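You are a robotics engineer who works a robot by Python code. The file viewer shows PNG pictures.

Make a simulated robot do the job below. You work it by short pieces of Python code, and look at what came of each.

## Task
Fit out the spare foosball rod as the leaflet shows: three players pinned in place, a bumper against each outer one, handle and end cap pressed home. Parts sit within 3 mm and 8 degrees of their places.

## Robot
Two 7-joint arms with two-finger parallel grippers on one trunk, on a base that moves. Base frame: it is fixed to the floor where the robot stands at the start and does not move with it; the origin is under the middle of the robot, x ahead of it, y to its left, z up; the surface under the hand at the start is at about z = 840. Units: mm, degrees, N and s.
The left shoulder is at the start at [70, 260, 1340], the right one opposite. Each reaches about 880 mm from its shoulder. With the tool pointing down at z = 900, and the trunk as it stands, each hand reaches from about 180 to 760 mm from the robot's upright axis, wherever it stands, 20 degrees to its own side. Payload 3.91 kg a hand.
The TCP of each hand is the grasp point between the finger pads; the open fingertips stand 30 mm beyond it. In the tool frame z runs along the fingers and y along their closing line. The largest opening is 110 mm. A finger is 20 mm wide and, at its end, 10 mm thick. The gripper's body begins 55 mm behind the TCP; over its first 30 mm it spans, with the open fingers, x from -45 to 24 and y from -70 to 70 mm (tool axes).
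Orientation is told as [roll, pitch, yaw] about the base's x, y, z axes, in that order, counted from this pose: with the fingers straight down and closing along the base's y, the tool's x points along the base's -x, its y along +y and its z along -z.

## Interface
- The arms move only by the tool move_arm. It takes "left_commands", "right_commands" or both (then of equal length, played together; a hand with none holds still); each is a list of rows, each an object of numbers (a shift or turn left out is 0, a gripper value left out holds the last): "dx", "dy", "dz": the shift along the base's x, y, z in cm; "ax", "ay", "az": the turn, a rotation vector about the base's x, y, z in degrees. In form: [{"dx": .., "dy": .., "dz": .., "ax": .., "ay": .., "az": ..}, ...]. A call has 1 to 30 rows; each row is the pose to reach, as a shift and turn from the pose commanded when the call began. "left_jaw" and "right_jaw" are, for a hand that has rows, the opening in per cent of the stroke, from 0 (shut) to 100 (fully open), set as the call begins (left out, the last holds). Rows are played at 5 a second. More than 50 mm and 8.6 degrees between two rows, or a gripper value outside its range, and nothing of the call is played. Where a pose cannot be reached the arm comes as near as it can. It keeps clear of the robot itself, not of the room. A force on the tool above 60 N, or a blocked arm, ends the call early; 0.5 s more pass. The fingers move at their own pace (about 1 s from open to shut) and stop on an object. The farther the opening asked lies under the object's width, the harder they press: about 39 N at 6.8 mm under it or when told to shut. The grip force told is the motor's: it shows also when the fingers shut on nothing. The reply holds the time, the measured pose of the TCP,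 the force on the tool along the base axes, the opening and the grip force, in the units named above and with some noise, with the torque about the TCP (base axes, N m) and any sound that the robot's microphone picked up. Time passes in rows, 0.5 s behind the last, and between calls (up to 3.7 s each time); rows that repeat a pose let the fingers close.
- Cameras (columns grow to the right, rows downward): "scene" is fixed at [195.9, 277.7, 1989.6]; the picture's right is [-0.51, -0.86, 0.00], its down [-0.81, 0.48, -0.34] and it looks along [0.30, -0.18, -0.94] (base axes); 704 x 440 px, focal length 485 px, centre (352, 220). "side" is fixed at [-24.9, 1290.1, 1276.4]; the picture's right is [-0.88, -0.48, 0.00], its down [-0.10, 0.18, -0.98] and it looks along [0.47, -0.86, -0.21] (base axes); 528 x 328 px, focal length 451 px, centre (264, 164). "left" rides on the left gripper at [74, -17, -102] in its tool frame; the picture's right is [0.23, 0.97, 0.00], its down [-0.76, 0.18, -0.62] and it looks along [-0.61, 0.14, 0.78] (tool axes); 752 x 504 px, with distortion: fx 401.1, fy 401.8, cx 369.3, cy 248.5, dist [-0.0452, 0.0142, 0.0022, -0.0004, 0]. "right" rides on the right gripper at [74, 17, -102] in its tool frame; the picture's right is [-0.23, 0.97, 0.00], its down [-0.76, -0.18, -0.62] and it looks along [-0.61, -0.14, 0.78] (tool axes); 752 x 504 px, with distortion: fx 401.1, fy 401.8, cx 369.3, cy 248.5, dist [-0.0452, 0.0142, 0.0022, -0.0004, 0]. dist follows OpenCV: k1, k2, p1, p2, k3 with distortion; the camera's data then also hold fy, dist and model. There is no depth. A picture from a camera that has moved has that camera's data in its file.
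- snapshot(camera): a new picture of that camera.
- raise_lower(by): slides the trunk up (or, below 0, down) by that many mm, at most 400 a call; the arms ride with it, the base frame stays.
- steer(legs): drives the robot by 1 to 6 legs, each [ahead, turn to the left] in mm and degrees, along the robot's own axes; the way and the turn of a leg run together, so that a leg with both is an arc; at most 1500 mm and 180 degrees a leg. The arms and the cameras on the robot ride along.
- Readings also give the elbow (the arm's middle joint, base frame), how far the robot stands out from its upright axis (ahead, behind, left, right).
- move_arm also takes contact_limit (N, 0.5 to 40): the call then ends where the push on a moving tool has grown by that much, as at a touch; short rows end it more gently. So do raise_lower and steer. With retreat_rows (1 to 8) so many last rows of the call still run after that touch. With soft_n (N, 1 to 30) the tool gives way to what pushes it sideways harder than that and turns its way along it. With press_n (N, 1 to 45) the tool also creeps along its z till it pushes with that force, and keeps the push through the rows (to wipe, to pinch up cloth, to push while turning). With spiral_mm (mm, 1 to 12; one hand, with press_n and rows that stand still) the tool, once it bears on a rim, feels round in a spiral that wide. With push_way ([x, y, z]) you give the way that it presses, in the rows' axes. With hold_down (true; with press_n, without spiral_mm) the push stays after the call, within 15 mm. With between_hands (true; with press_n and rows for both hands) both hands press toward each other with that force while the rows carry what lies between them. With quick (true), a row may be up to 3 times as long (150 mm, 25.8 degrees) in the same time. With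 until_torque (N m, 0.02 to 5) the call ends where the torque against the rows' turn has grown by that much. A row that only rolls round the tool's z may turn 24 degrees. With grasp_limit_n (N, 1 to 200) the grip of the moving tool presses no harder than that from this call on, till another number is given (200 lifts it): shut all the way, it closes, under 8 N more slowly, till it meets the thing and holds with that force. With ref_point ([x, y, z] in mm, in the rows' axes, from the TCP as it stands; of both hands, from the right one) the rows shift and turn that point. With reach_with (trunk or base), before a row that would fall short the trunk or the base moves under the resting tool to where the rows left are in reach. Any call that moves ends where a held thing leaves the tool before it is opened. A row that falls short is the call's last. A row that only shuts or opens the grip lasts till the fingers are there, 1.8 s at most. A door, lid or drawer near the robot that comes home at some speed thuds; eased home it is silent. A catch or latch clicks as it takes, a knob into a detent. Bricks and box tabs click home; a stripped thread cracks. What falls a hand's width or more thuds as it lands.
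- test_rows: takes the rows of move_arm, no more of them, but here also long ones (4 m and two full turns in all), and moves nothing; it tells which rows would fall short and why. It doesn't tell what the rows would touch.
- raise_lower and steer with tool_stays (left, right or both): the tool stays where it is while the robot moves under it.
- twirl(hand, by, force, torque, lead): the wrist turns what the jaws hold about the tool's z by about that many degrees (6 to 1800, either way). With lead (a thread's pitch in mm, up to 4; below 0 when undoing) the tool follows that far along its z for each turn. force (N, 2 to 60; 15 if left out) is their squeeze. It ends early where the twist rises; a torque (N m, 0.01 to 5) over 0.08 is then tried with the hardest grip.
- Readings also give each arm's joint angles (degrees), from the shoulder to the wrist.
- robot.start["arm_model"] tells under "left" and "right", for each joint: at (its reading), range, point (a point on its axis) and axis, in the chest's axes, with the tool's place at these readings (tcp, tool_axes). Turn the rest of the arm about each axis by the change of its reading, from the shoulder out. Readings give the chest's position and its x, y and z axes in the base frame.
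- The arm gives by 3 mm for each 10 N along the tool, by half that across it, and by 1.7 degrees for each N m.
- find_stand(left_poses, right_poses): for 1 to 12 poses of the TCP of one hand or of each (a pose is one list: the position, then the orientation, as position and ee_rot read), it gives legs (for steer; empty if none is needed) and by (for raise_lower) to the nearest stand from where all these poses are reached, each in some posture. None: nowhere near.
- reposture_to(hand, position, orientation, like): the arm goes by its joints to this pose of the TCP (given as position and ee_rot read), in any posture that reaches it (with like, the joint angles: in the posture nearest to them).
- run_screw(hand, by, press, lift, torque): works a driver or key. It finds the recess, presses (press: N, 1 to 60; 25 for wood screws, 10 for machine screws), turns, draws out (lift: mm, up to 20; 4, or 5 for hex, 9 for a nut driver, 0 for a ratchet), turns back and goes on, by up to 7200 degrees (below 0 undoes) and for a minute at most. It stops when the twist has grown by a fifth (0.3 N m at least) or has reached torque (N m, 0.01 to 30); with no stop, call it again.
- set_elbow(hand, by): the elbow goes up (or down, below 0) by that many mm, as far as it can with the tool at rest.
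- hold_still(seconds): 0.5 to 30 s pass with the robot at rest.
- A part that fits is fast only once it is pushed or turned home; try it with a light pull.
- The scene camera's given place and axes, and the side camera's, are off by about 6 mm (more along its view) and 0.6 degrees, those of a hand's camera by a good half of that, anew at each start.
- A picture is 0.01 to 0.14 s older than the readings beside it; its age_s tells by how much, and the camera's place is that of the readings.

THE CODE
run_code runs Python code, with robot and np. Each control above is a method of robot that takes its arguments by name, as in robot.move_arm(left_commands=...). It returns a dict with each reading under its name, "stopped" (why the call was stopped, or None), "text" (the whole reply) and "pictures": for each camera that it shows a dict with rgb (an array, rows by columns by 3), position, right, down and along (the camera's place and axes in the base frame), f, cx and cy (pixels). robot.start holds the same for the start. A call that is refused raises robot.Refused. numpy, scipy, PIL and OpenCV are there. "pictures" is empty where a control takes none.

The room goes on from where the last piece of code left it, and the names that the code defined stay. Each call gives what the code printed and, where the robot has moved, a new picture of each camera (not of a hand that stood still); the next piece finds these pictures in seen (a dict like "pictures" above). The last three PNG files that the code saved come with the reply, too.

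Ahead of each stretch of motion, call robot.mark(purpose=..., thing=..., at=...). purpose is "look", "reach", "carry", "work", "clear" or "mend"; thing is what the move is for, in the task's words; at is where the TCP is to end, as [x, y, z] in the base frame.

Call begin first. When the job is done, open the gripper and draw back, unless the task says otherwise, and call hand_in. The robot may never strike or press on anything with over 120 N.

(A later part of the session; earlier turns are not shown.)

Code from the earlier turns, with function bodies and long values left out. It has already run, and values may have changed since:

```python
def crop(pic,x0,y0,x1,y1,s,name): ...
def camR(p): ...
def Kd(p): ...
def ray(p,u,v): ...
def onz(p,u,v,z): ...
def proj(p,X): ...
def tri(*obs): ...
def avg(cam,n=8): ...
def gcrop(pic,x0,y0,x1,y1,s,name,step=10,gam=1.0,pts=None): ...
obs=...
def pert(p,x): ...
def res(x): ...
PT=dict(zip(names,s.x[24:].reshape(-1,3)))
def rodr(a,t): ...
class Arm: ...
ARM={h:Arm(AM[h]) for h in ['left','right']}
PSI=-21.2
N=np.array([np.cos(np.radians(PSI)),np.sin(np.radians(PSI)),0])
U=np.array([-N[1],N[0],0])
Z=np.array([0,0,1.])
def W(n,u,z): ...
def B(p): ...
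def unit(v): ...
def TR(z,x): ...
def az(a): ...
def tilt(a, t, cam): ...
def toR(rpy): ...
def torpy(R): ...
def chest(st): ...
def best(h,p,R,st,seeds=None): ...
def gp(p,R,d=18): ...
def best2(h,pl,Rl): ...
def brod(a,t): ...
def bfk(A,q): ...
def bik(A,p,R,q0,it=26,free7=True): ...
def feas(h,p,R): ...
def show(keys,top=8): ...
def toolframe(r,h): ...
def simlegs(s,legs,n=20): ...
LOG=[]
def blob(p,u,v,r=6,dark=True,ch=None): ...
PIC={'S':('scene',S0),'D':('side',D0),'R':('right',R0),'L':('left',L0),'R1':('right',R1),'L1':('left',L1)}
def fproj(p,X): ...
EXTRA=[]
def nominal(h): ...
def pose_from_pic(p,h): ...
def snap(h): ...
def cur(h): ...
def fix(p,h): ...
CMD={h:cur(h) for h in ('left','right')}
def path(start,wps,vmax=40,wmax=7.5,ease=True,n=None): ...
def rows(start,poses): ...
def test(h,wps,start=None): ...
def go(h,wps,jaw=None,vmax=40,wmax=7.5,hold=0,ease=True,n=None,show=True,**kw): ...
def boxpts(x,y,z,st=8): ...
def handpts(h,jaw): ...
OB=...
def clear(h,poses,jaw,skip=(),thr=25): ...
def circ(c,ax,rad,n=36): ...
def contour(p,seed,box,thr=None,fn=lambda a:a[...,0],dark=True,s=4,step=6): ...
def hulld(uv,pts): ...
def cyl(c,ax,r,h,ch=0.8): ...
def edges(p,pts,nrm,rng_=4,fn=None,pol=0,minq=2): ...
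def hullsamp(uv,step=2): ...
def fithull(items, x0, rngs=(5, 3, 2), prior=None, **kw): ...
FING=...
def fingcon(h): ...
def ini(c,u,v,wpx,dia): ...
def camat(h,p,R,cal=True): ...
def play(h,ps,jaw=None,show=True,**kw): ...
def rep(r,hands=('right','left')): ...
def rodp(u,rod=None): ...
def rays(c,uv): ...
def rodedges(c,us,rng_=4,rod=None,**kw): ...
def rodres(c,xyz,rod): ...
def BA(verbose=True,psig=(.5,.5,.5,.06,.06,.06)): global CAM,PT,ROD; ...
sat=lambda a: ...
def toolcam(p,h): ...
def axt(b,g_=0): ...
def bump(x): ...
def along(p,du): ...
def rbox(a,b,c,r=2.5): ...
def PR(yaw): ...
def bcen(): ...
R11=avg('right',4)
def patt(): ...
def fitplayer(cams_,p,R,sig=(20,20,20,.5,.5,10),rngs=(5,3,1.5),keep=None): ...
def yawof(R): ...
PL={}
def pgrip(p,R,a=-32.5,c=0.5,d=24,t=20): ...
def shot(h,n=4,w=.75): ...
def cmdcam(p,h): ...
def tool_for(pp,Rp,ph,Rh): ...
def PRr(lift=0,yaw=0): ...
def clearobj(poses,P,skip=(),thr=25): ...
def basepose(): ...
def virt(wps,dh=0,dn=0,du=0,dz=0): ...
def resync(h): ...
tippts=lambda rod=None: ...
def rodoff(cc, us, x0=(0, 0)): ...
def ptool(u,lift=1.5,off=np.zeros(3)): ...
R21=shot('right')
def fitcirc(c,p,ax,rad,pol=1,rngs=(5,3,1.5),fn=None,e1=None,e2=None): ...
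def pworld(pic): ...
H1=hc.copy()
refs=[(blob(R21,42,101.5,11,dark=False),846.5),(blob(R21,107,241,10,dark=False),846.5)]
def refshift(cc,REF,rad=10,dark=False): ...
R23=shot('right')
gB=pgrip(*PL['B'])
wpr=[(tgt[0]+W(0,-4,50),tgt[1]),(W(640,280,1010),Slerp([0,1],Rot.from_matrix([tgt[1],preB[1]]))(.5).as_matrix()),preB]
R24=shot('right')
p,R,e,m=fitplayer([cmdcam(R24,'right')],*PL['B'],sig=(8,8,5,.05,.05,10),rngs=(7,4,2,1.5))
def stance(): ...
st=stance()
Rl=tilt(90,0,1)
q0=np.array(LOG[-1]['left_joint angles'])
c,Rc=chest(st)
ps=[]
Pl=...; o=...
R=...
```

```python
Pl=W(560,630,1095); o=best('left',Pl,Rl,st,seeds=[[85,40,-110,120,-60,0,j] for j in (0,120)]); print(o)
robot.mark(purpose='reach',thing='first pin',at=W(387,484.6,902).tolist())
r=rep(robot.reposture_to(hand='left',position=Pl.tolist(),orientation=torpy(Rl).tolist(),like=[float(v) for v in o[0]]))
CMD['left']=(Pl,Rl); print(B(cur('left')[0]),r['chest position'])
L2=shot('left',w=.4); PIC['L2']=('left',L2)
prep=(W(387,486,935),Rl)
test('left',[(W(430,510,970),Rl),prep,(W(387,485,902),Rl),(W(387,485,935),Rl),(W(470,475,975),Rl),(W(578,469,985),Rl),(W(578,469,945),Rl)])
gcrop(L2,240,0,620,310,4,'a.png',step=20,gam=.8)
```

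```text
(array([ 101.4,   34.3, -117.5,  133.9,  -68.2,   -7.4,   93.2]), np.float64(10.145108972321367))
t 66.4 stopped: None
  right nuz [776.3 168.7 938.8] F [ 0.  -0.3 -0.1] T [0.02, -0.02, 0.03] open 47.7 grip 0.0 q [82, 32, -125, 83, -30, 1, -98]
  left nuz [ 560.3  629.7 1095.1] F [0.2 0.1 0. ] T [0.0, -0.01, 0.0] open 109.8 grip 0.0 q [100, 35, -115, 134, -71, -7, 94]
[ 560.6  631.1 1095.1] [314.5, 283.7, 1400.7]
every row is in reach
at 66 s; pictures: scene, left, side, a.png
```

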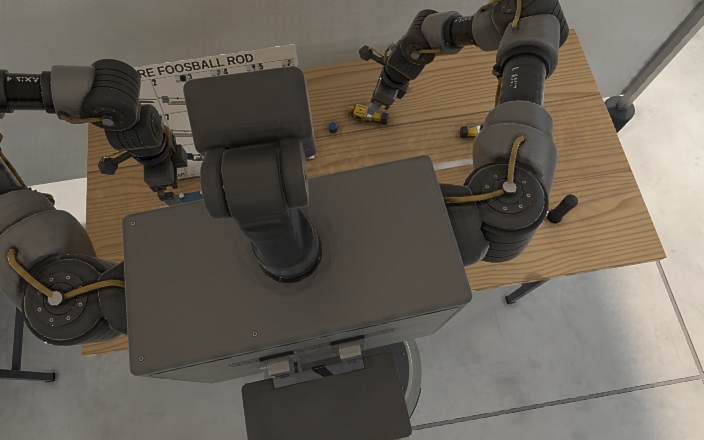

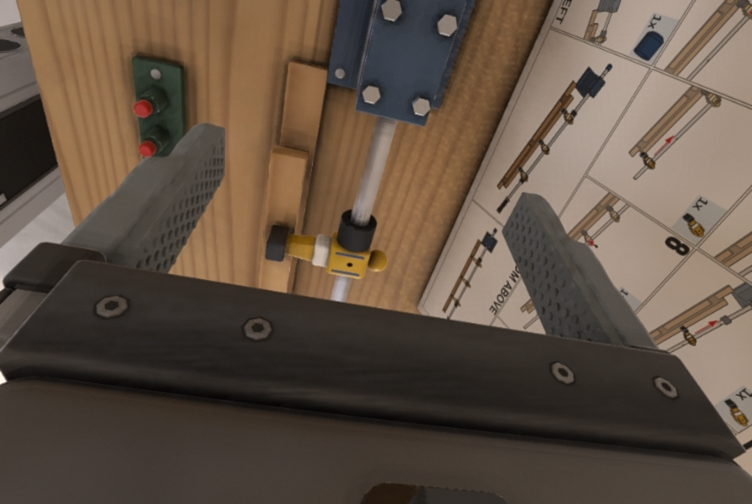

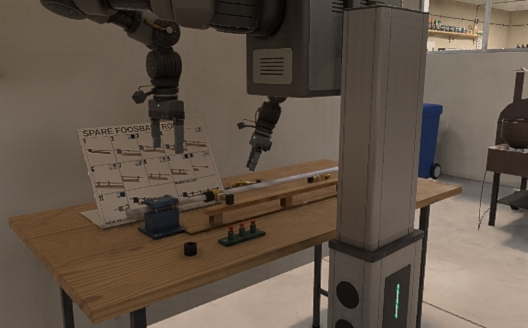

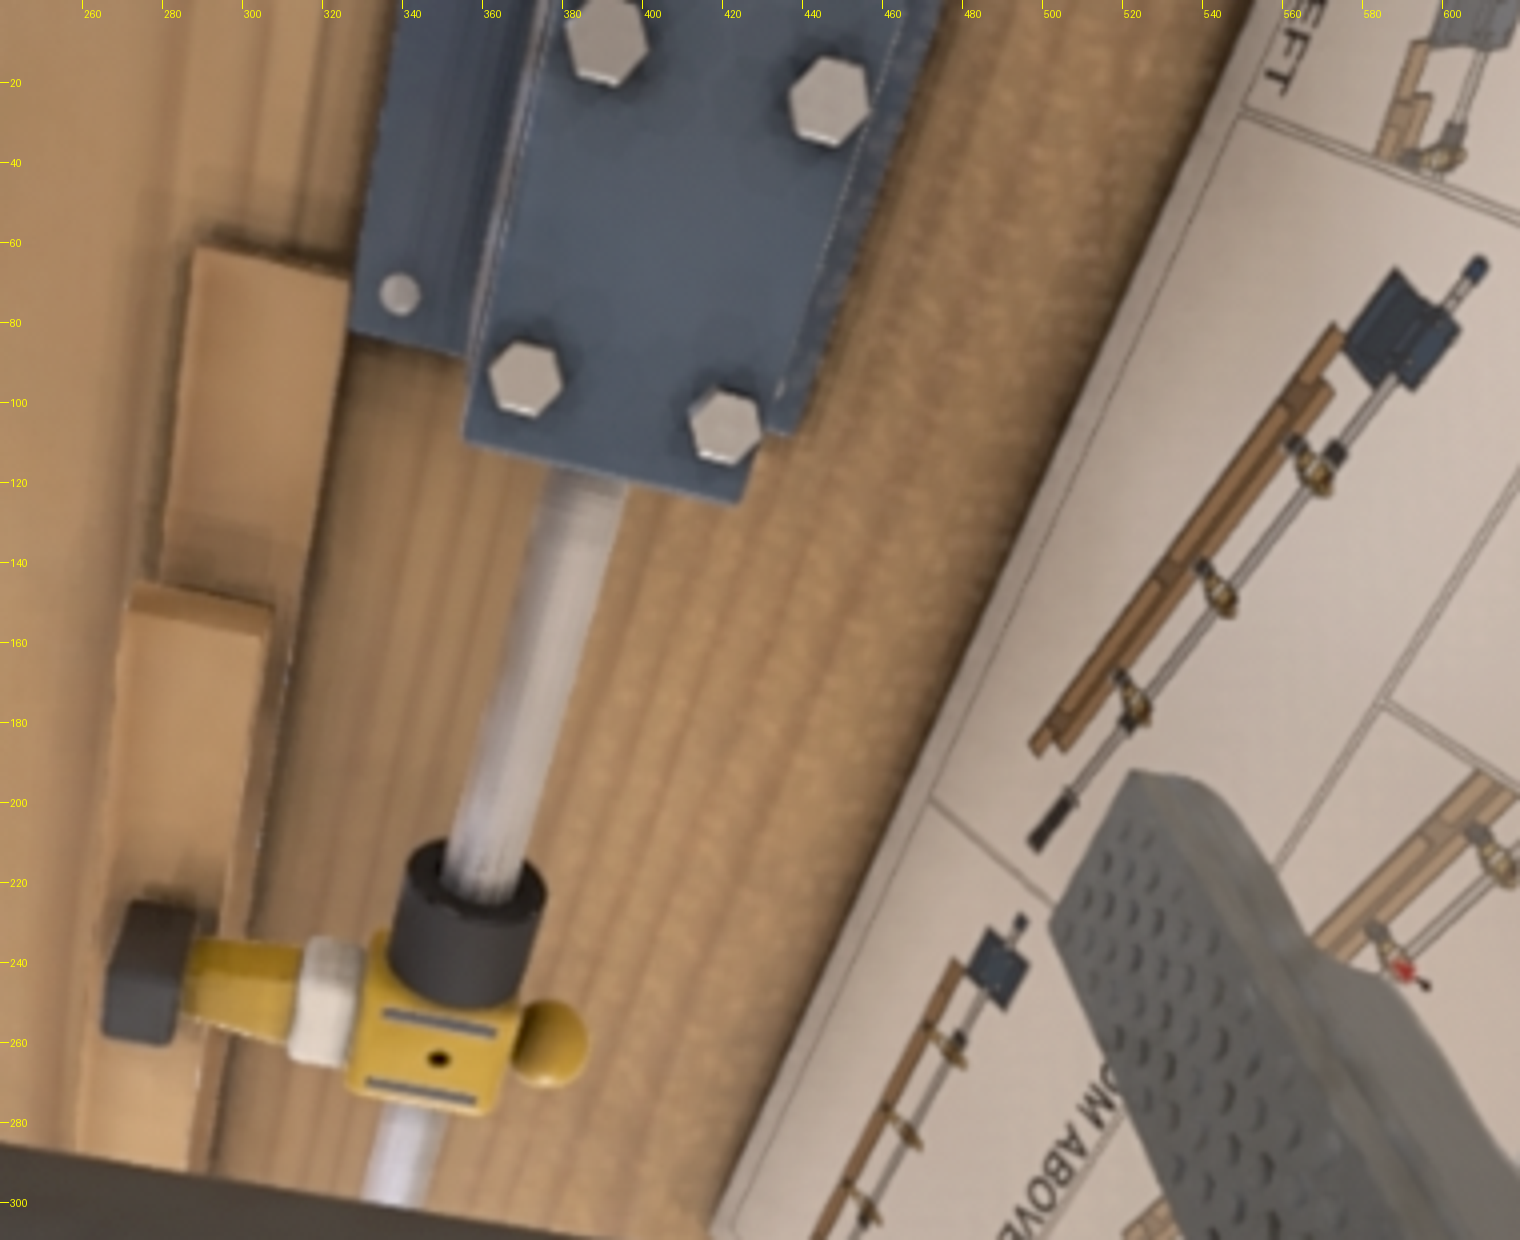

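```python
wpl=[(W(440,520,975),Rl),prep]; clear('left',path(CMD['left'],wpl),30)
r=go('left',wpl,jaw=30)
L3=shot('left',w=.5); PIC['L3']=('left',L3)
for k,v in (('R21',R21),('R23',R23)): PIC[k]=('right',v)
obs['P1']={'L2':blob(L2,349,264,4),'R23':(343.9,103.2)}
obs['csNR']={'L2':blob(L2,339,73,8,dark=False),'R21':refs[1][0],'R23':blob(R23,144,234,10,dark=False),'S':(219.5,225)}
obs['csFR']={'R21':refs[0][0],'R23':blob(R23,83.5,90,11,dark=False)}
obs['sc1']['L2']=blob(L2,155.5,74,8,dark=False)
obs['railLn']['L2']=(270.7,151.7,1); obs['railLf']['L2']=(305.5,158.3,1); obs['clampscrew']['L2']=(391.3,10.3,1)
obs['h1']['R21']=tuple(fproj(cmdcam(R21,'right'),H1)); obs['knot']['R24']=(594,222,3); PIC['R24']=('right',R24)
gcrop(L3,280,0,480,240,5,'a.png',gam=.8)
```

```text
near: {} of 8
t 68.5 stopped: None
  left nuz [388.7 485.1 935.9] F [-0.1 -1.1  1.3] T [-0.04, -0.01, -0.01] open 30.5 grip 0.2 q [71, -7, -131, 131, -72, -39, 136]
  cam-pose [388.6 486.4 935.2] err [1.6 0.4 0.2] [0.03, 0.2, 0.07]
at 69 s; pictures: scene, left, side, a.png
```

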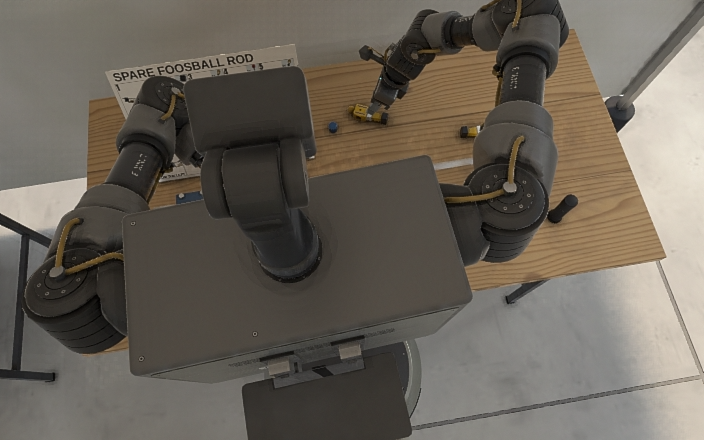

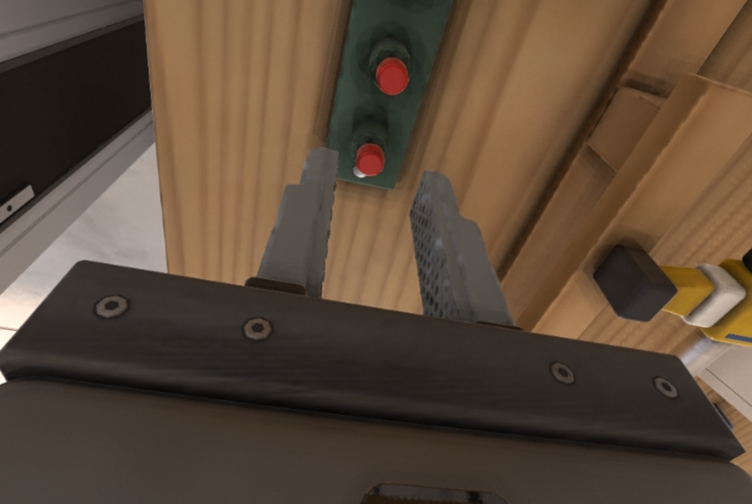

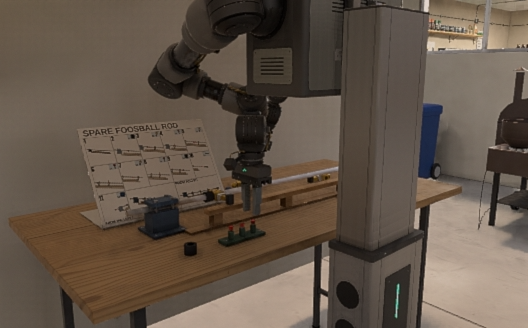

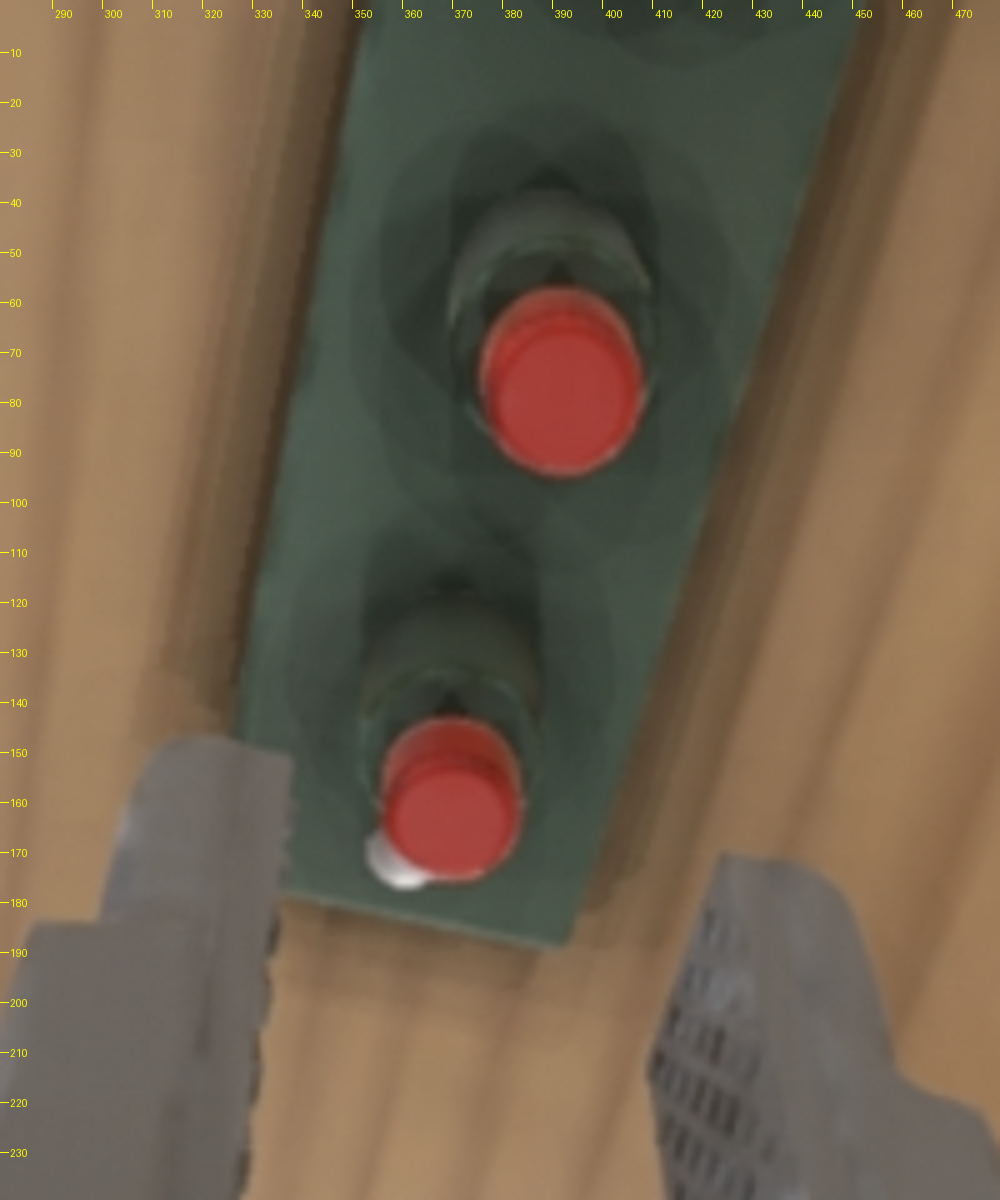

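```python
obs['pin3']['L3']=(369.8,163.2); obs['pin2']['L3']=(392.2,79.2); obs['pin3']['R11']=(17,298.3); obs['pin2']['R11']=(6.5,228.5)
for k in ('pin1','pin2','pin3'):
    for c_ in ('S','D','L'): obs[k][c_]=obs[k][c_][:2]+(1.0,)
obs['railLn']['L3']=(689,75,1.5)
FING['left']+=[((10,-15.25,30),(338.3,150.8)),((10,15.25,30),(424,169.8)),((-10,15.25,30),(408.5,213))]
EXTRA[:]=[fingcon('right'),fingcon('left'),lambda x,cs,X:[(x[28]-7.93)/.1]]
BA(verbose=['h1','h2','h3','tip','P1','sc1','pin1','pin2','pin3','railLn','csNR','clampscrew','b1','cap','hand','rodL'],psig=(.7,.7,.7,.08,.08,.08))
red=lambda a:a[...,0]-a[...,1]
x,E,m=fithull([(CAM['L3'],lambda x:cyl(W(x[0],x[1],x[2]),-Z,x[3],x[4],1.),None),(CAM['R11'],lambda x:cyl(W(x[0],x[1],x[2]),-Z,x[3],x[4],1.),None),(CAM['L'],lambda x:cyl(W(x[0],x[1],x[2]),-Z,x[3],x[4],1.),None)],[*B(PT['pin3']),6,10],rngs=(4,2,1.5),pol=-1,fn=red); print(np.round(x,2).tolist(),m)
gcrop(R11,0,270,100,330,10,'a.png',pts=E[1],gam=.6)
```

```text
{'scene': [-6.3, -0.2, 8.67, 0.2, 0.67, -0.1], 'side': [1.52, 0.87, -3.99, 0.29, -0.31, -0.08], 'right': [0.32, -0.4, -2.42, 0.19, -0.14, 0.0], 'left': [-3.17, 1.72, 1.54, -0.16, -0.24, 0.05]} cost 68.2
ROD [577.33, 908.05, 2.02, -1.5, 7.82, -151.27]
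pose corr {'R2': [-0.9, -0.97, -0.63, -0.05, 0.06, -0.01], 'R11': [0.01, 1.2, 0.5, 0.04, -0.01, 0.08], 'L3': [0.55, 0.12, -1.64, -0.01, -0.02, -0.03]}
pin1 [386.5 555.7 879.7] {'S': [-0.5, 0.1], 'D': [-0.1, 0.4], 'L': [-0.3, -0.0]}
pin2 [387.3 518.3 880.8] {'S': [-0.1, -0.7], 'D': [0.2, -0.6], 'L': [-2.0, 0.3], 'L3': [-0.1, -0.1], 'R11': [0.1, -0.0]}
pin3 [387.2 482.2 880.5] {'S': [0.1, -0.5], 'D': [0.2, -0.0], 'L': [-2.1, -0.5], 'L3': [-0.0, -0.1], 'R11': [0.0, -0.1]}
sc1 [387.2 574.6 849.3] {'S': [-0.0, 0.1], 'D': [-0.1, -0.0], 'L': [0.1, 0.1], 'R11': [-0.1, 0.1], 'L2': [0.1, 0.0]}
b1 [390.4 673.1 863.9] {'S': [-0.8, 0.3], 'D': [-0.2, 0.4], 'L': [-0.5, -0.0]}
railLn [494.6 548.1 894.1] {'S': [0.0, 0.2], 'D': [1.0, 0.5], 'L': [0.7, -0.1], 'R11': [-0.1, 0.4], 'L2': [-0.2, -0.3], 'L3': [17.8, 6.7]}
hand [ 422.1 -217.   943.6] {'S': [0.0, 0.2], 'R': [-0.0, 0.0], 'D': [-0.2, 0.0]}
h3 [577.5  88.  915.5] {'S': [0.0, -0.3], 'R': [-0.1, 0.1], 'R1': [-0.0, -0.2], 'R17': [0.0, -0.0]}
cap [765.1 289.2 857.3] {'S': [-0.1, -0.8], 'D': [0.3, 0.1], 'R1': [0.0, -0.2]}
rodL [575.2 745.4 913.7] {'S': [0.2, 0.1], 'D': [-0.2, -0.1]}
clampscrew [560.7 672.5 932.9] {'S': [0.3, -0.1], 'D': [0.0, -0.1], 'L2': [-0.0, -0.3]}
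h1 [577.2 468.5 915.1] {'S': [0.0, 0.2], 'R': [-0.1, -0.1], 'R11': [0.4, -0.1], 'R21': [0.0, -0.0]}
h2 [577.6 278.9 915.3] {'S': [-0.0, -0.1], 'R1': [0.3, 0.1], 'R10': [0.2, 0.1]}
tip [ 576.9 -151.3  908.3] {'R7': [0.1, -0.1], 'R6': [0.4, 0.3]}
P1 [577.7 467.6 921.2] {'L2': [0.3, 0.0], 'R23': [0.0, 0.1]}
csNR [536.9 607.9 847.2] {'L2': [-0.3, 0.0], 'R21': [-0.2, -0.4], 'R23': [0.1, 0.1], 'S': [-0.2, 0.1]}
[387.25, 482.3, 880.93, 5.95, 8.7] 0.27202419007372214
at 69 s; pictures: a.png
```

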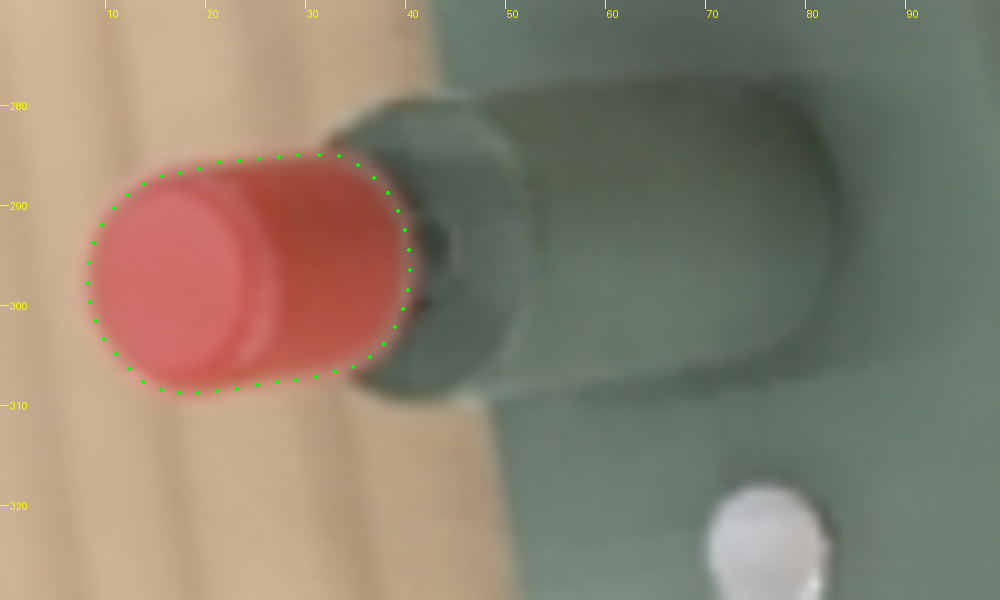

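```python
del obs['railLn']['L3']; OB['pins']=((378,396),(474,564),(839,881))
def fitpin(c,p,rngs=(6,3,1.5),keep=None,zs=5):
    x,E,m=fithull([(c,lambda x:cyl(p+x,-Z,5.9,8.6,1.),keep)],[0,0,0],rngs=rngs,pol=-1,fn=red,prior=lambda x:np.array([x[2]/zs])); return p+x,E[0],m
pp,e,m=fitpin(cmdcam(L3,'left'),W(386,482.3,881)); print(B(pp),m)
pp,e,m=fitpin(cmdcam(L3,'left'),W(386,482.3,880.5),zs=.05); print(B(pp),m)
gpin=(W(pp@N,pp@U,903.5),Rl)
robot.mark(purpose='reach',thing='first pin',at=gpin[0].tolist())
r=go('left',[(gpin[0]+16*Z,Rl),gpin],vmax=14)
L4=shot('left'); p2_,e,m=fitpin(cmdcam(L4,'left'),pp); print(B(p2_),m,'in tool',Rl.T@(p2_-gpin[0]))
gcrop(L4,310,120,450,240,8,'a.png',pts=e,gam=.7)
```

```text
[385.8 482.3 882.5] 0.08925361079118943
[386.  481.4 880.5] 0.13039789895640297
t 69.7 stopped: None
  left nuz [386.4 480.8 903.7] F [-0.2 -0.2  0.2] T [-0.03, 0.02, -0.01] open 30.5 grip 0.0 q [66, -5, -132, 125, -70, -41, 128]
  cam-pose [387.  481.5 903.8] err [1.  0.1 0.3] [0.1, 0.24, 0.03]
[386.7 481.7 883. ] 0.15606869324432182 in tool [ 0.3  0.7 20.5]
at 70 s; pictures: scene, left, side, a.png
```

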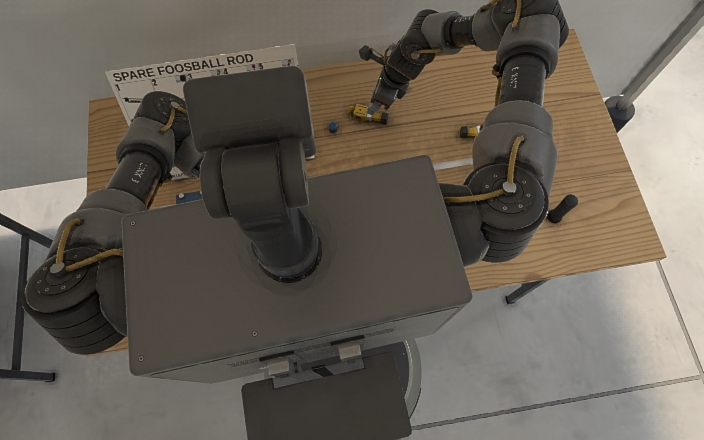

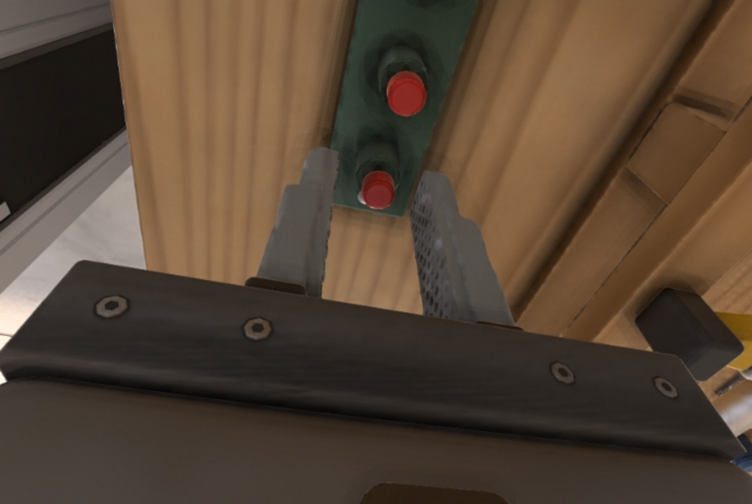

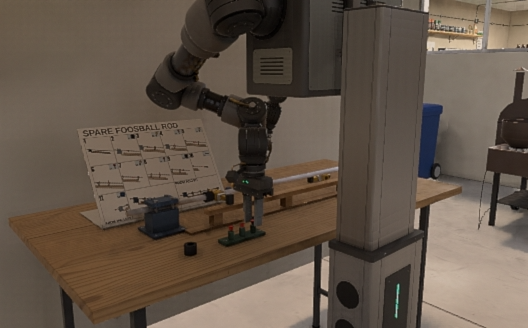

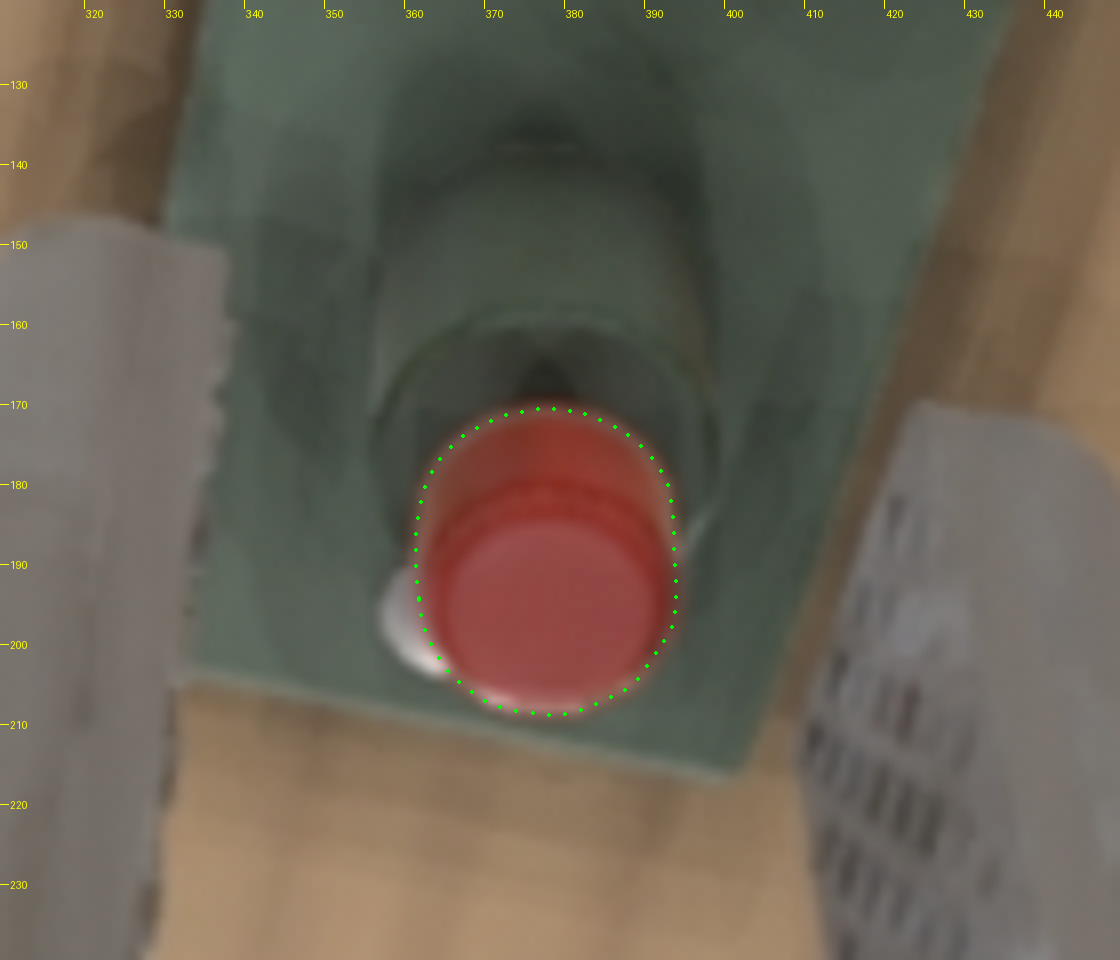

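```python
def fitpin(c,p,rngs=(6,3,1.5),keep=None,zs=5,ax=-Z):
    x,E,m=fithull([(c,lambda x:cyl(p+x,ax,6.0,8.7,1.),keep)],[0,0,0],rngs=rngs,pol=-1,fn=red,prior=lambda x:np.array([x[2]/zs])); return p+x,E[0],m
g2=(gpin[0]+W(.9,-.6,0),Rl)
r=go('left',[g2],jaw=0,hold=3)
L5=shot('left')
wpl=[(g2[0]+38*Z,Rl),(W(480,476,985),Rl),(W(577.5,468,985),Rl)]
clear('left',path(CMD['left'],wpl),12)
robot.mark(purpose='carry',thing='first pin',at=W(577.5,468,946).tolist())
ps=path(CMD['left'],[wpl[0]],vmax=13,ease=False)+path(wpl[0],wpl[1:],vmax=35)
r=play('left',ps)
L6=shot('left')
gcrop(L5,310,120,450,240,6,'a.png',gam=.7); gcrop(L6,290,60,470,240,7,'b.png',gam=.7)
```

```text
t 70.6 stopped: None
  left nuz [386.9 480.9 903.4] Fm [-0.3 -0.2  0. ] T [0.01, -0.01, 0.01] open 10.5 grip 39.2 q [66, -5, -132, 125, -70, -41, 128]
  cam-pose [387.4 481.5 903.4] err [ 0.5  0.7 -0.1] [0.09, 0.23, 0.04]
near: {('finger', 'pins'): (16.1, 0)} of 8
t 73.1 stopped: None
  left nuz [579.6 467.9 985.8] F [-0.3  0.7 -0.2] T [0.04, -0.0, 0.0] open 10.5 grip 39.1 q [85, 6, -118, 110, -65, -14, 99]
  cam-pose [580.6 467.9 985. ] err [ 3.1 -0.1 -0. ] [0.03, 0.04, -0.06]
at 73 s; pictures: scene, left, side, a.png, b.png
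```

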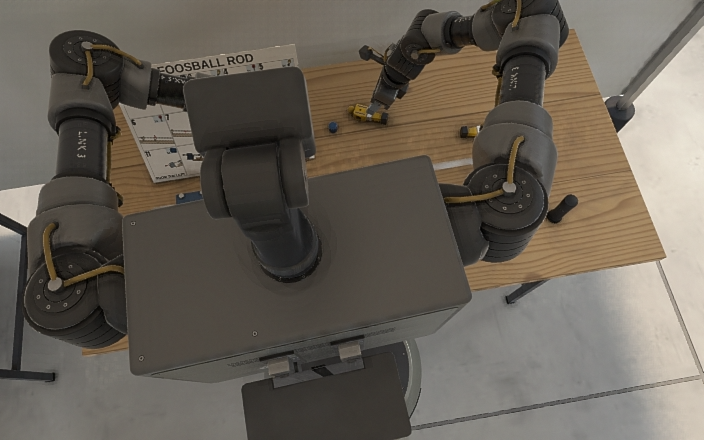

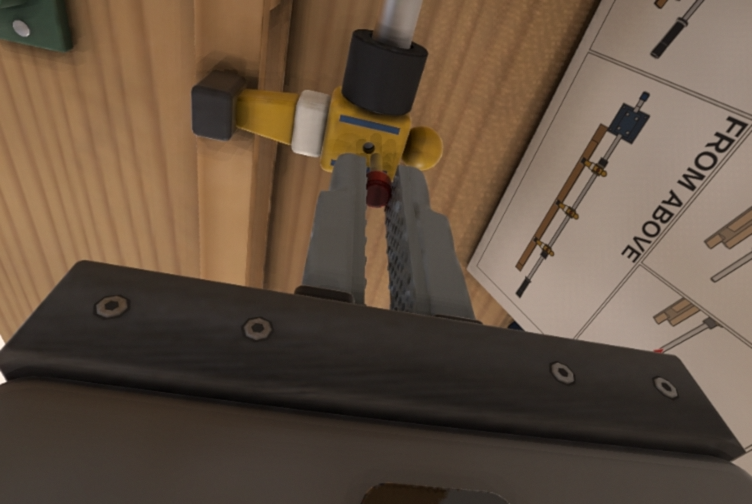

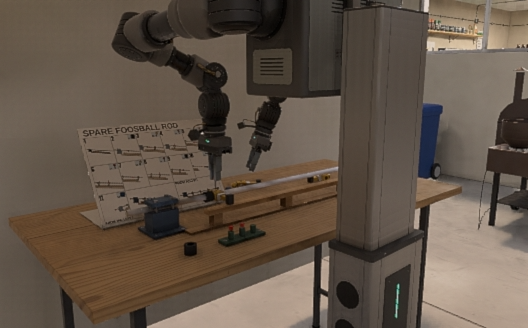

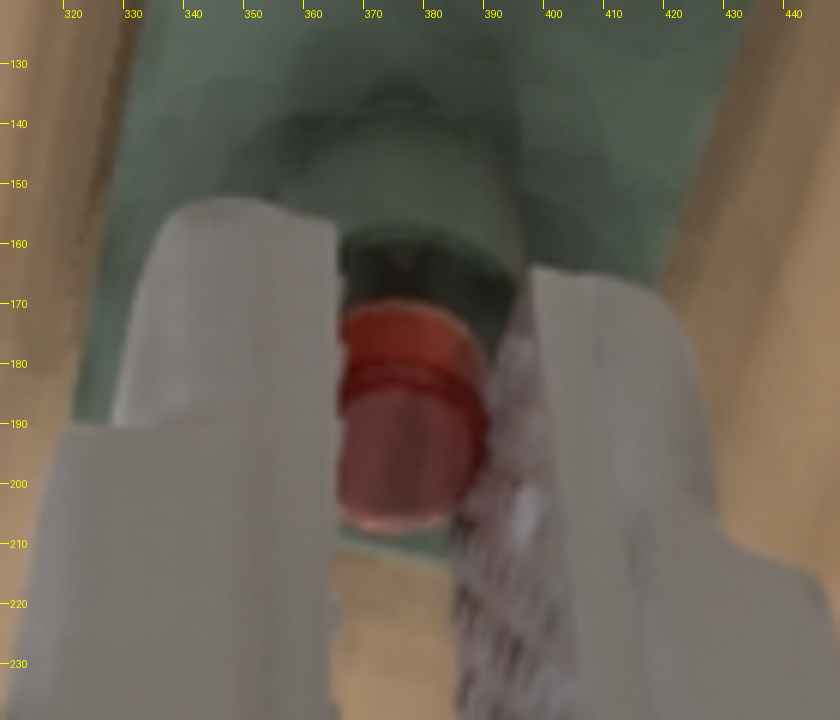

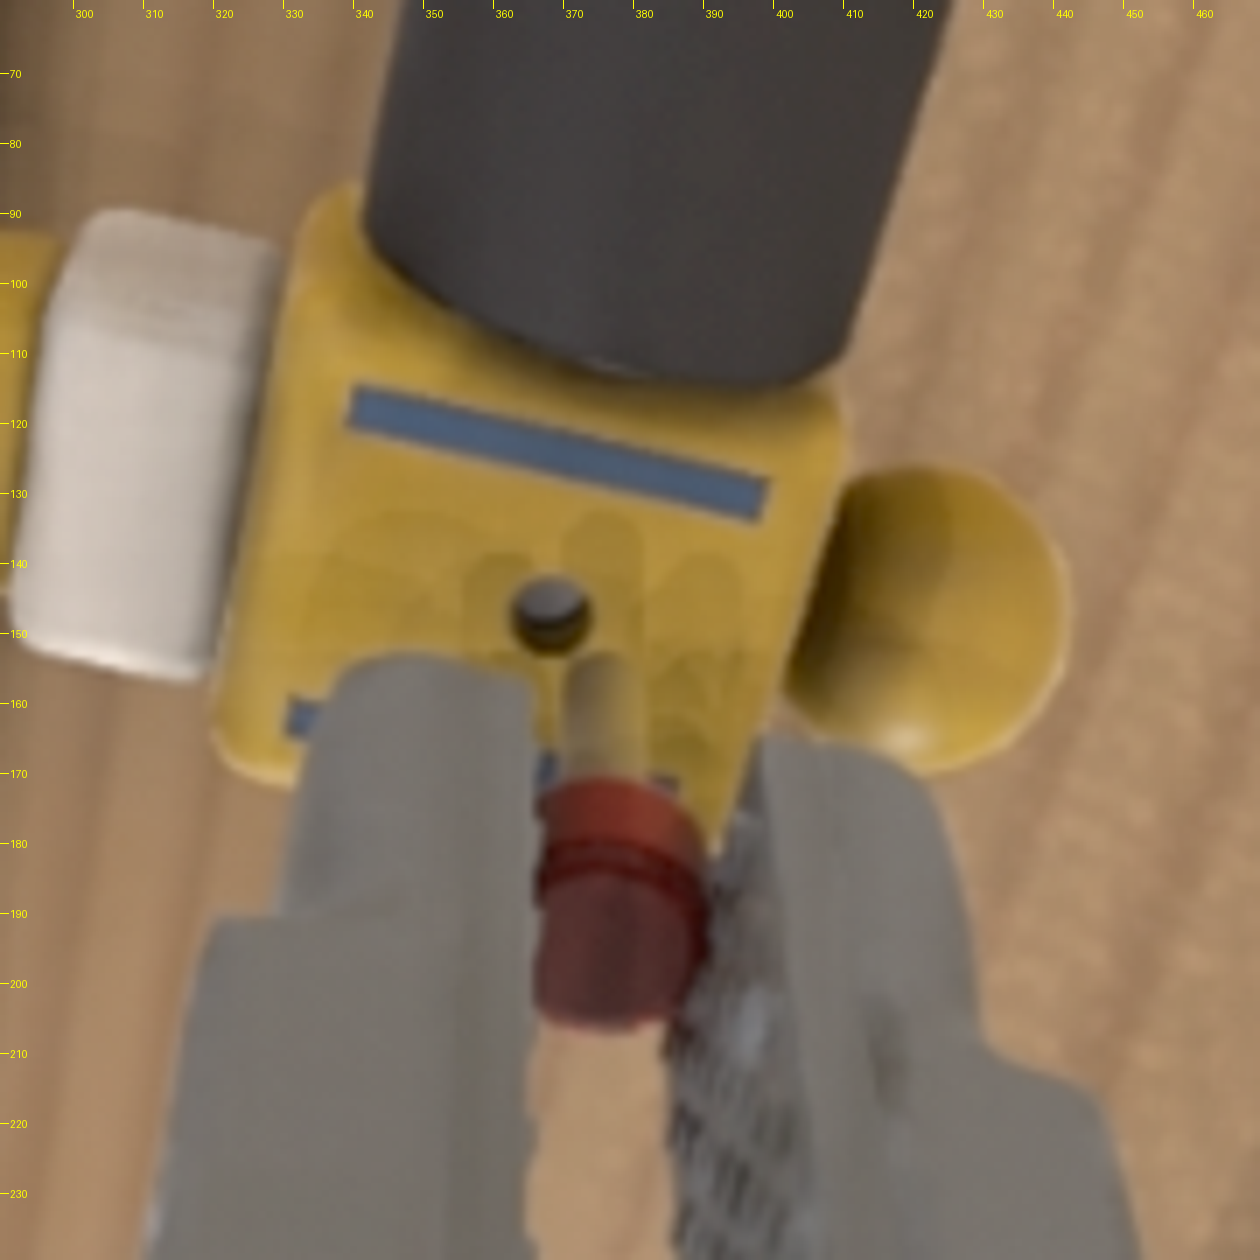

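```python
ct=toolcam(L6,'left'); ct['rgb']=L6['rgb']
for zt in (22,22.8,23.5):
    x,E,m=fithull([(ct,lambda x:cyl(np.array([x[0],x[1],zt]),Z,6,8.7,1.),lambda e:(e[:,0]>368)&((e[:,0]<386)|(e[:,1]<180)))],[-.5,0],rngs=(3,2,1.5),pol=-1,fn=red); print(zt,np.round(x,2).tolist(),m)
for L_ in (20,22,24,26):
    print('shank',L_,'tip near rim at',onz(ct,375.3,152.5,31.5+L_),'edges',onz(ct,369.7,160,31.5+L_-5),onz(ct,381,160,31.5+L_-5))
cc=cmdcam(L6,'left')
p,R,e,m=fitplayer([cc],W(575,468,908.8),PRr(0),sig=(8,8,5,.05,.05,.2),rngs=(6,3,2,1.5),keep=lambda e:e[:,1]<154); print(B(p+12*Z),m,len(e))
hc,rr,e2=fitcirc(cc,p+12*Z,Z,2.65,fn=lambda a:a[...,0]-a[...,2],rngs=(2,1.5)); print(B(hc),rr,'in tool',Rl.T@(hc-CMD['left'][0]))
gcrop(L6,330,105,410,215,10,'a.png',gam=.7,pts=np.r_[e,E[0]])
```

```text
22 [-0.74, 0.05] 0.27165216331186315
22.8 [-1.16, 0.14] 0.385154249963108
23.5 [-1.49, 0.2] 0.3635511283441666
shank 20 tip near rim at [ 2.2 -0.3 51.5] edges [ 0.8 -2.4 46.5] [ 1.8  2.1 46.5]
shank 22 tip near rim at [ 1.3 -0.1 53.5] edges [-0.2 -2.1 48.5] [ 0.9  2.4 48.5]
shank 24 tip near rim at [ 0.5  0.2 55.5] edges [-1.1 -1.9 50.5] [-0.   2.6 50.5]
shank 26 tip near rim at [-0.4  0.4 57.5] edges [-2.  -1.7 52.5] [-1.   2.9 52.5]
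[575.2 466.3 921.2] 0.08 58
[575.1 466.4 921.2] 2.5585190277735355 in tool [-1.6 -2.4 63.8]
at 73 s; pictures: a.png
```

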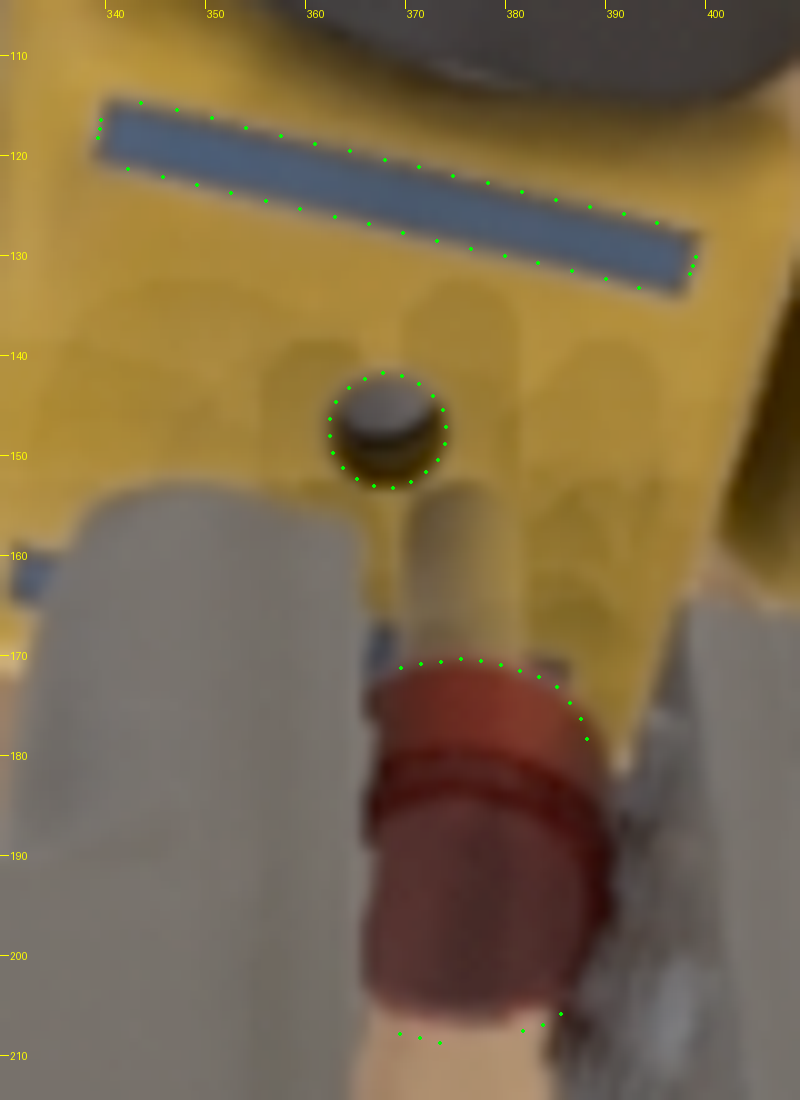

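```python
PINX=np.array([-1.1,.1,54.5])
def holeintool(pic,guess):
    ct=toolcam(pic,'left'); RNl=Rl.T@PRr(0)
    p,R,e,m=fitplayer([ct],guess-RNl@[0,0,12],RNl,sig=(8,8,.7,.05,.05,.3),rngs=(5,3,2,1.5),keep=lambda e:((e[:,1]<150)|((e[:,0]<362)&(e[:,1]<151)))&(np.abs(e[:,0]-376)+np.maximum(0,145-e[:,1])>8)); return p+R@[0,0,12],e,m
t,_=CMD['left']; g3=(t+Rl@np.array([-.5,-2.5,7.3]),Rl)
robot.mark(purpose='work',thing='first pin into its hole',at=(g3[0]-24*Z).tolist())
r=go('left',[g3])
L7=shot('left'); h_,e,m=holeintool(L7,np.array([-1.1,.1,56.5])); print(h_,m,len(e))
gcrop(L7,335,105,415,215,10,'a.png',gam=.7,pts=np.r_[e,fproj(toolcam(L7,'left'),circ(h_,Z,2.65,16))])
```

```text
t 73.7 stopped: None
  left nuz [576.4 468.1 976.3] F [ 0.2  0.2 -0.4] T [-0.01, 0.01, 0.05] open 10.5 grip 38.7 q [84, 6, -118, 109, -64, -15, 99]
  cam-pose [577.5 468.9 976.5] err [ 2.5  1.4 -1.2] [0.04, -0.04, -0.02]
[-1.1  1.3 56.5] 0.06 38
at 74 s; pictures: scene, left, side, a.png
```

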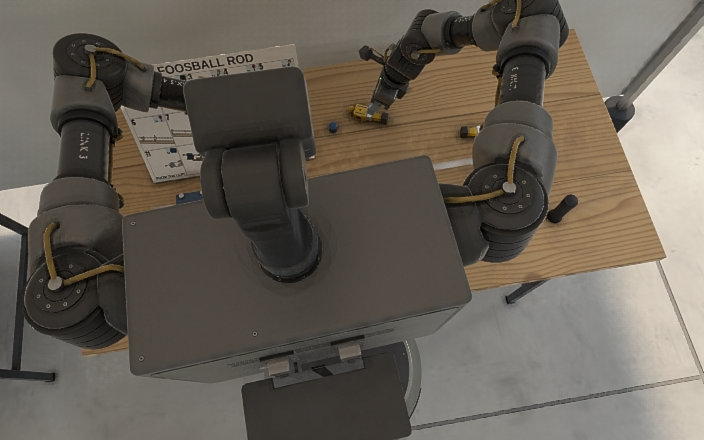

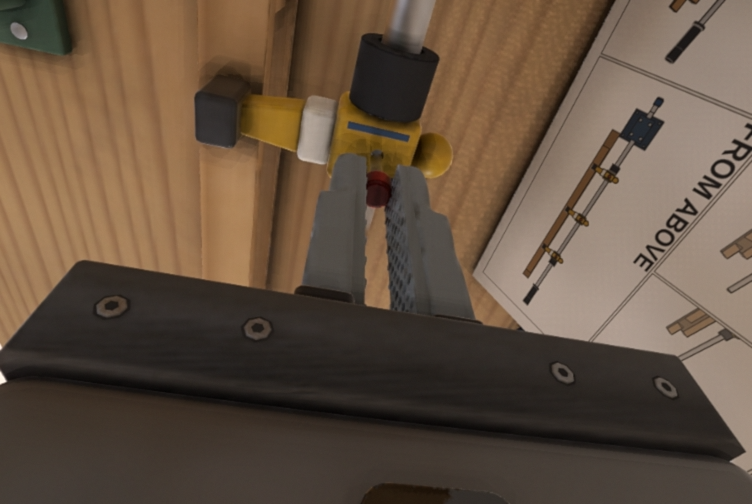

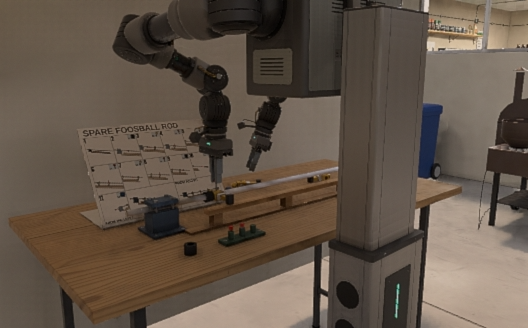

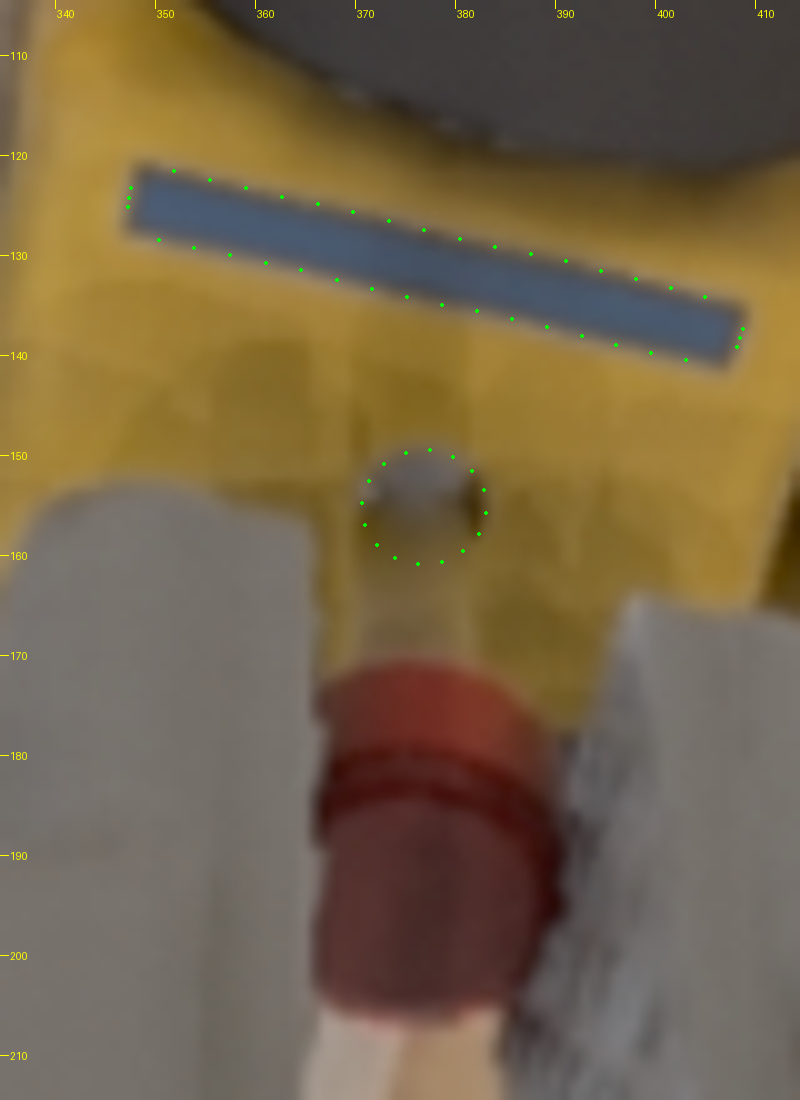

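```python
t,_=CMD['left']; g4=(t+Rl@np.array([0,1.1,.6]),Rl)
r=go('left',[g4])
L8=shot('left'); h_,e,m=holeintool(L8,np.array([-1.1,.1,56])); print(h_,m,len(e))
gcrop(L8,335,105,415,215,8,'a.png',gam=.7,pts=np.r_[e,fproj(toolcam(L8,'left'),circ(h_,Z,2.65,16))])
d=h_-PINX
if np.hypot(d[0],d[1])<.6:
    t,_=CMD['left']; r=go('left',[(t+Rl@np.array([d[0]*.7,d[1]*.7,1]),Rl),(t+Rl@np.array([d[0]*.7,d[1]*.7,14]),Rl)],vmax=2,ease=False,hold=2,contact_limit=6)
    L9=shot('left'); gcrop(L9,335,105,415,215,8,'b.png',gam=.7)
```

```text
t 74.0 stopped: None
  left nuz [576.3 468.1 976.5] F [0.  0.2 0.3] T [-0.04, 0.0, 0.01] open 10.5 grip 39.3 q [84, 6, -118, 109, -64, -15, 99]
  cam-pose [577.4 468.8 976.6] err [ 1.3  1.3 -0.5] [0.04, -0.04, -0.03]
[-0.9  1.6 56. ] 0.08 38
at 74 s; pictures: scene, side, a.png
```

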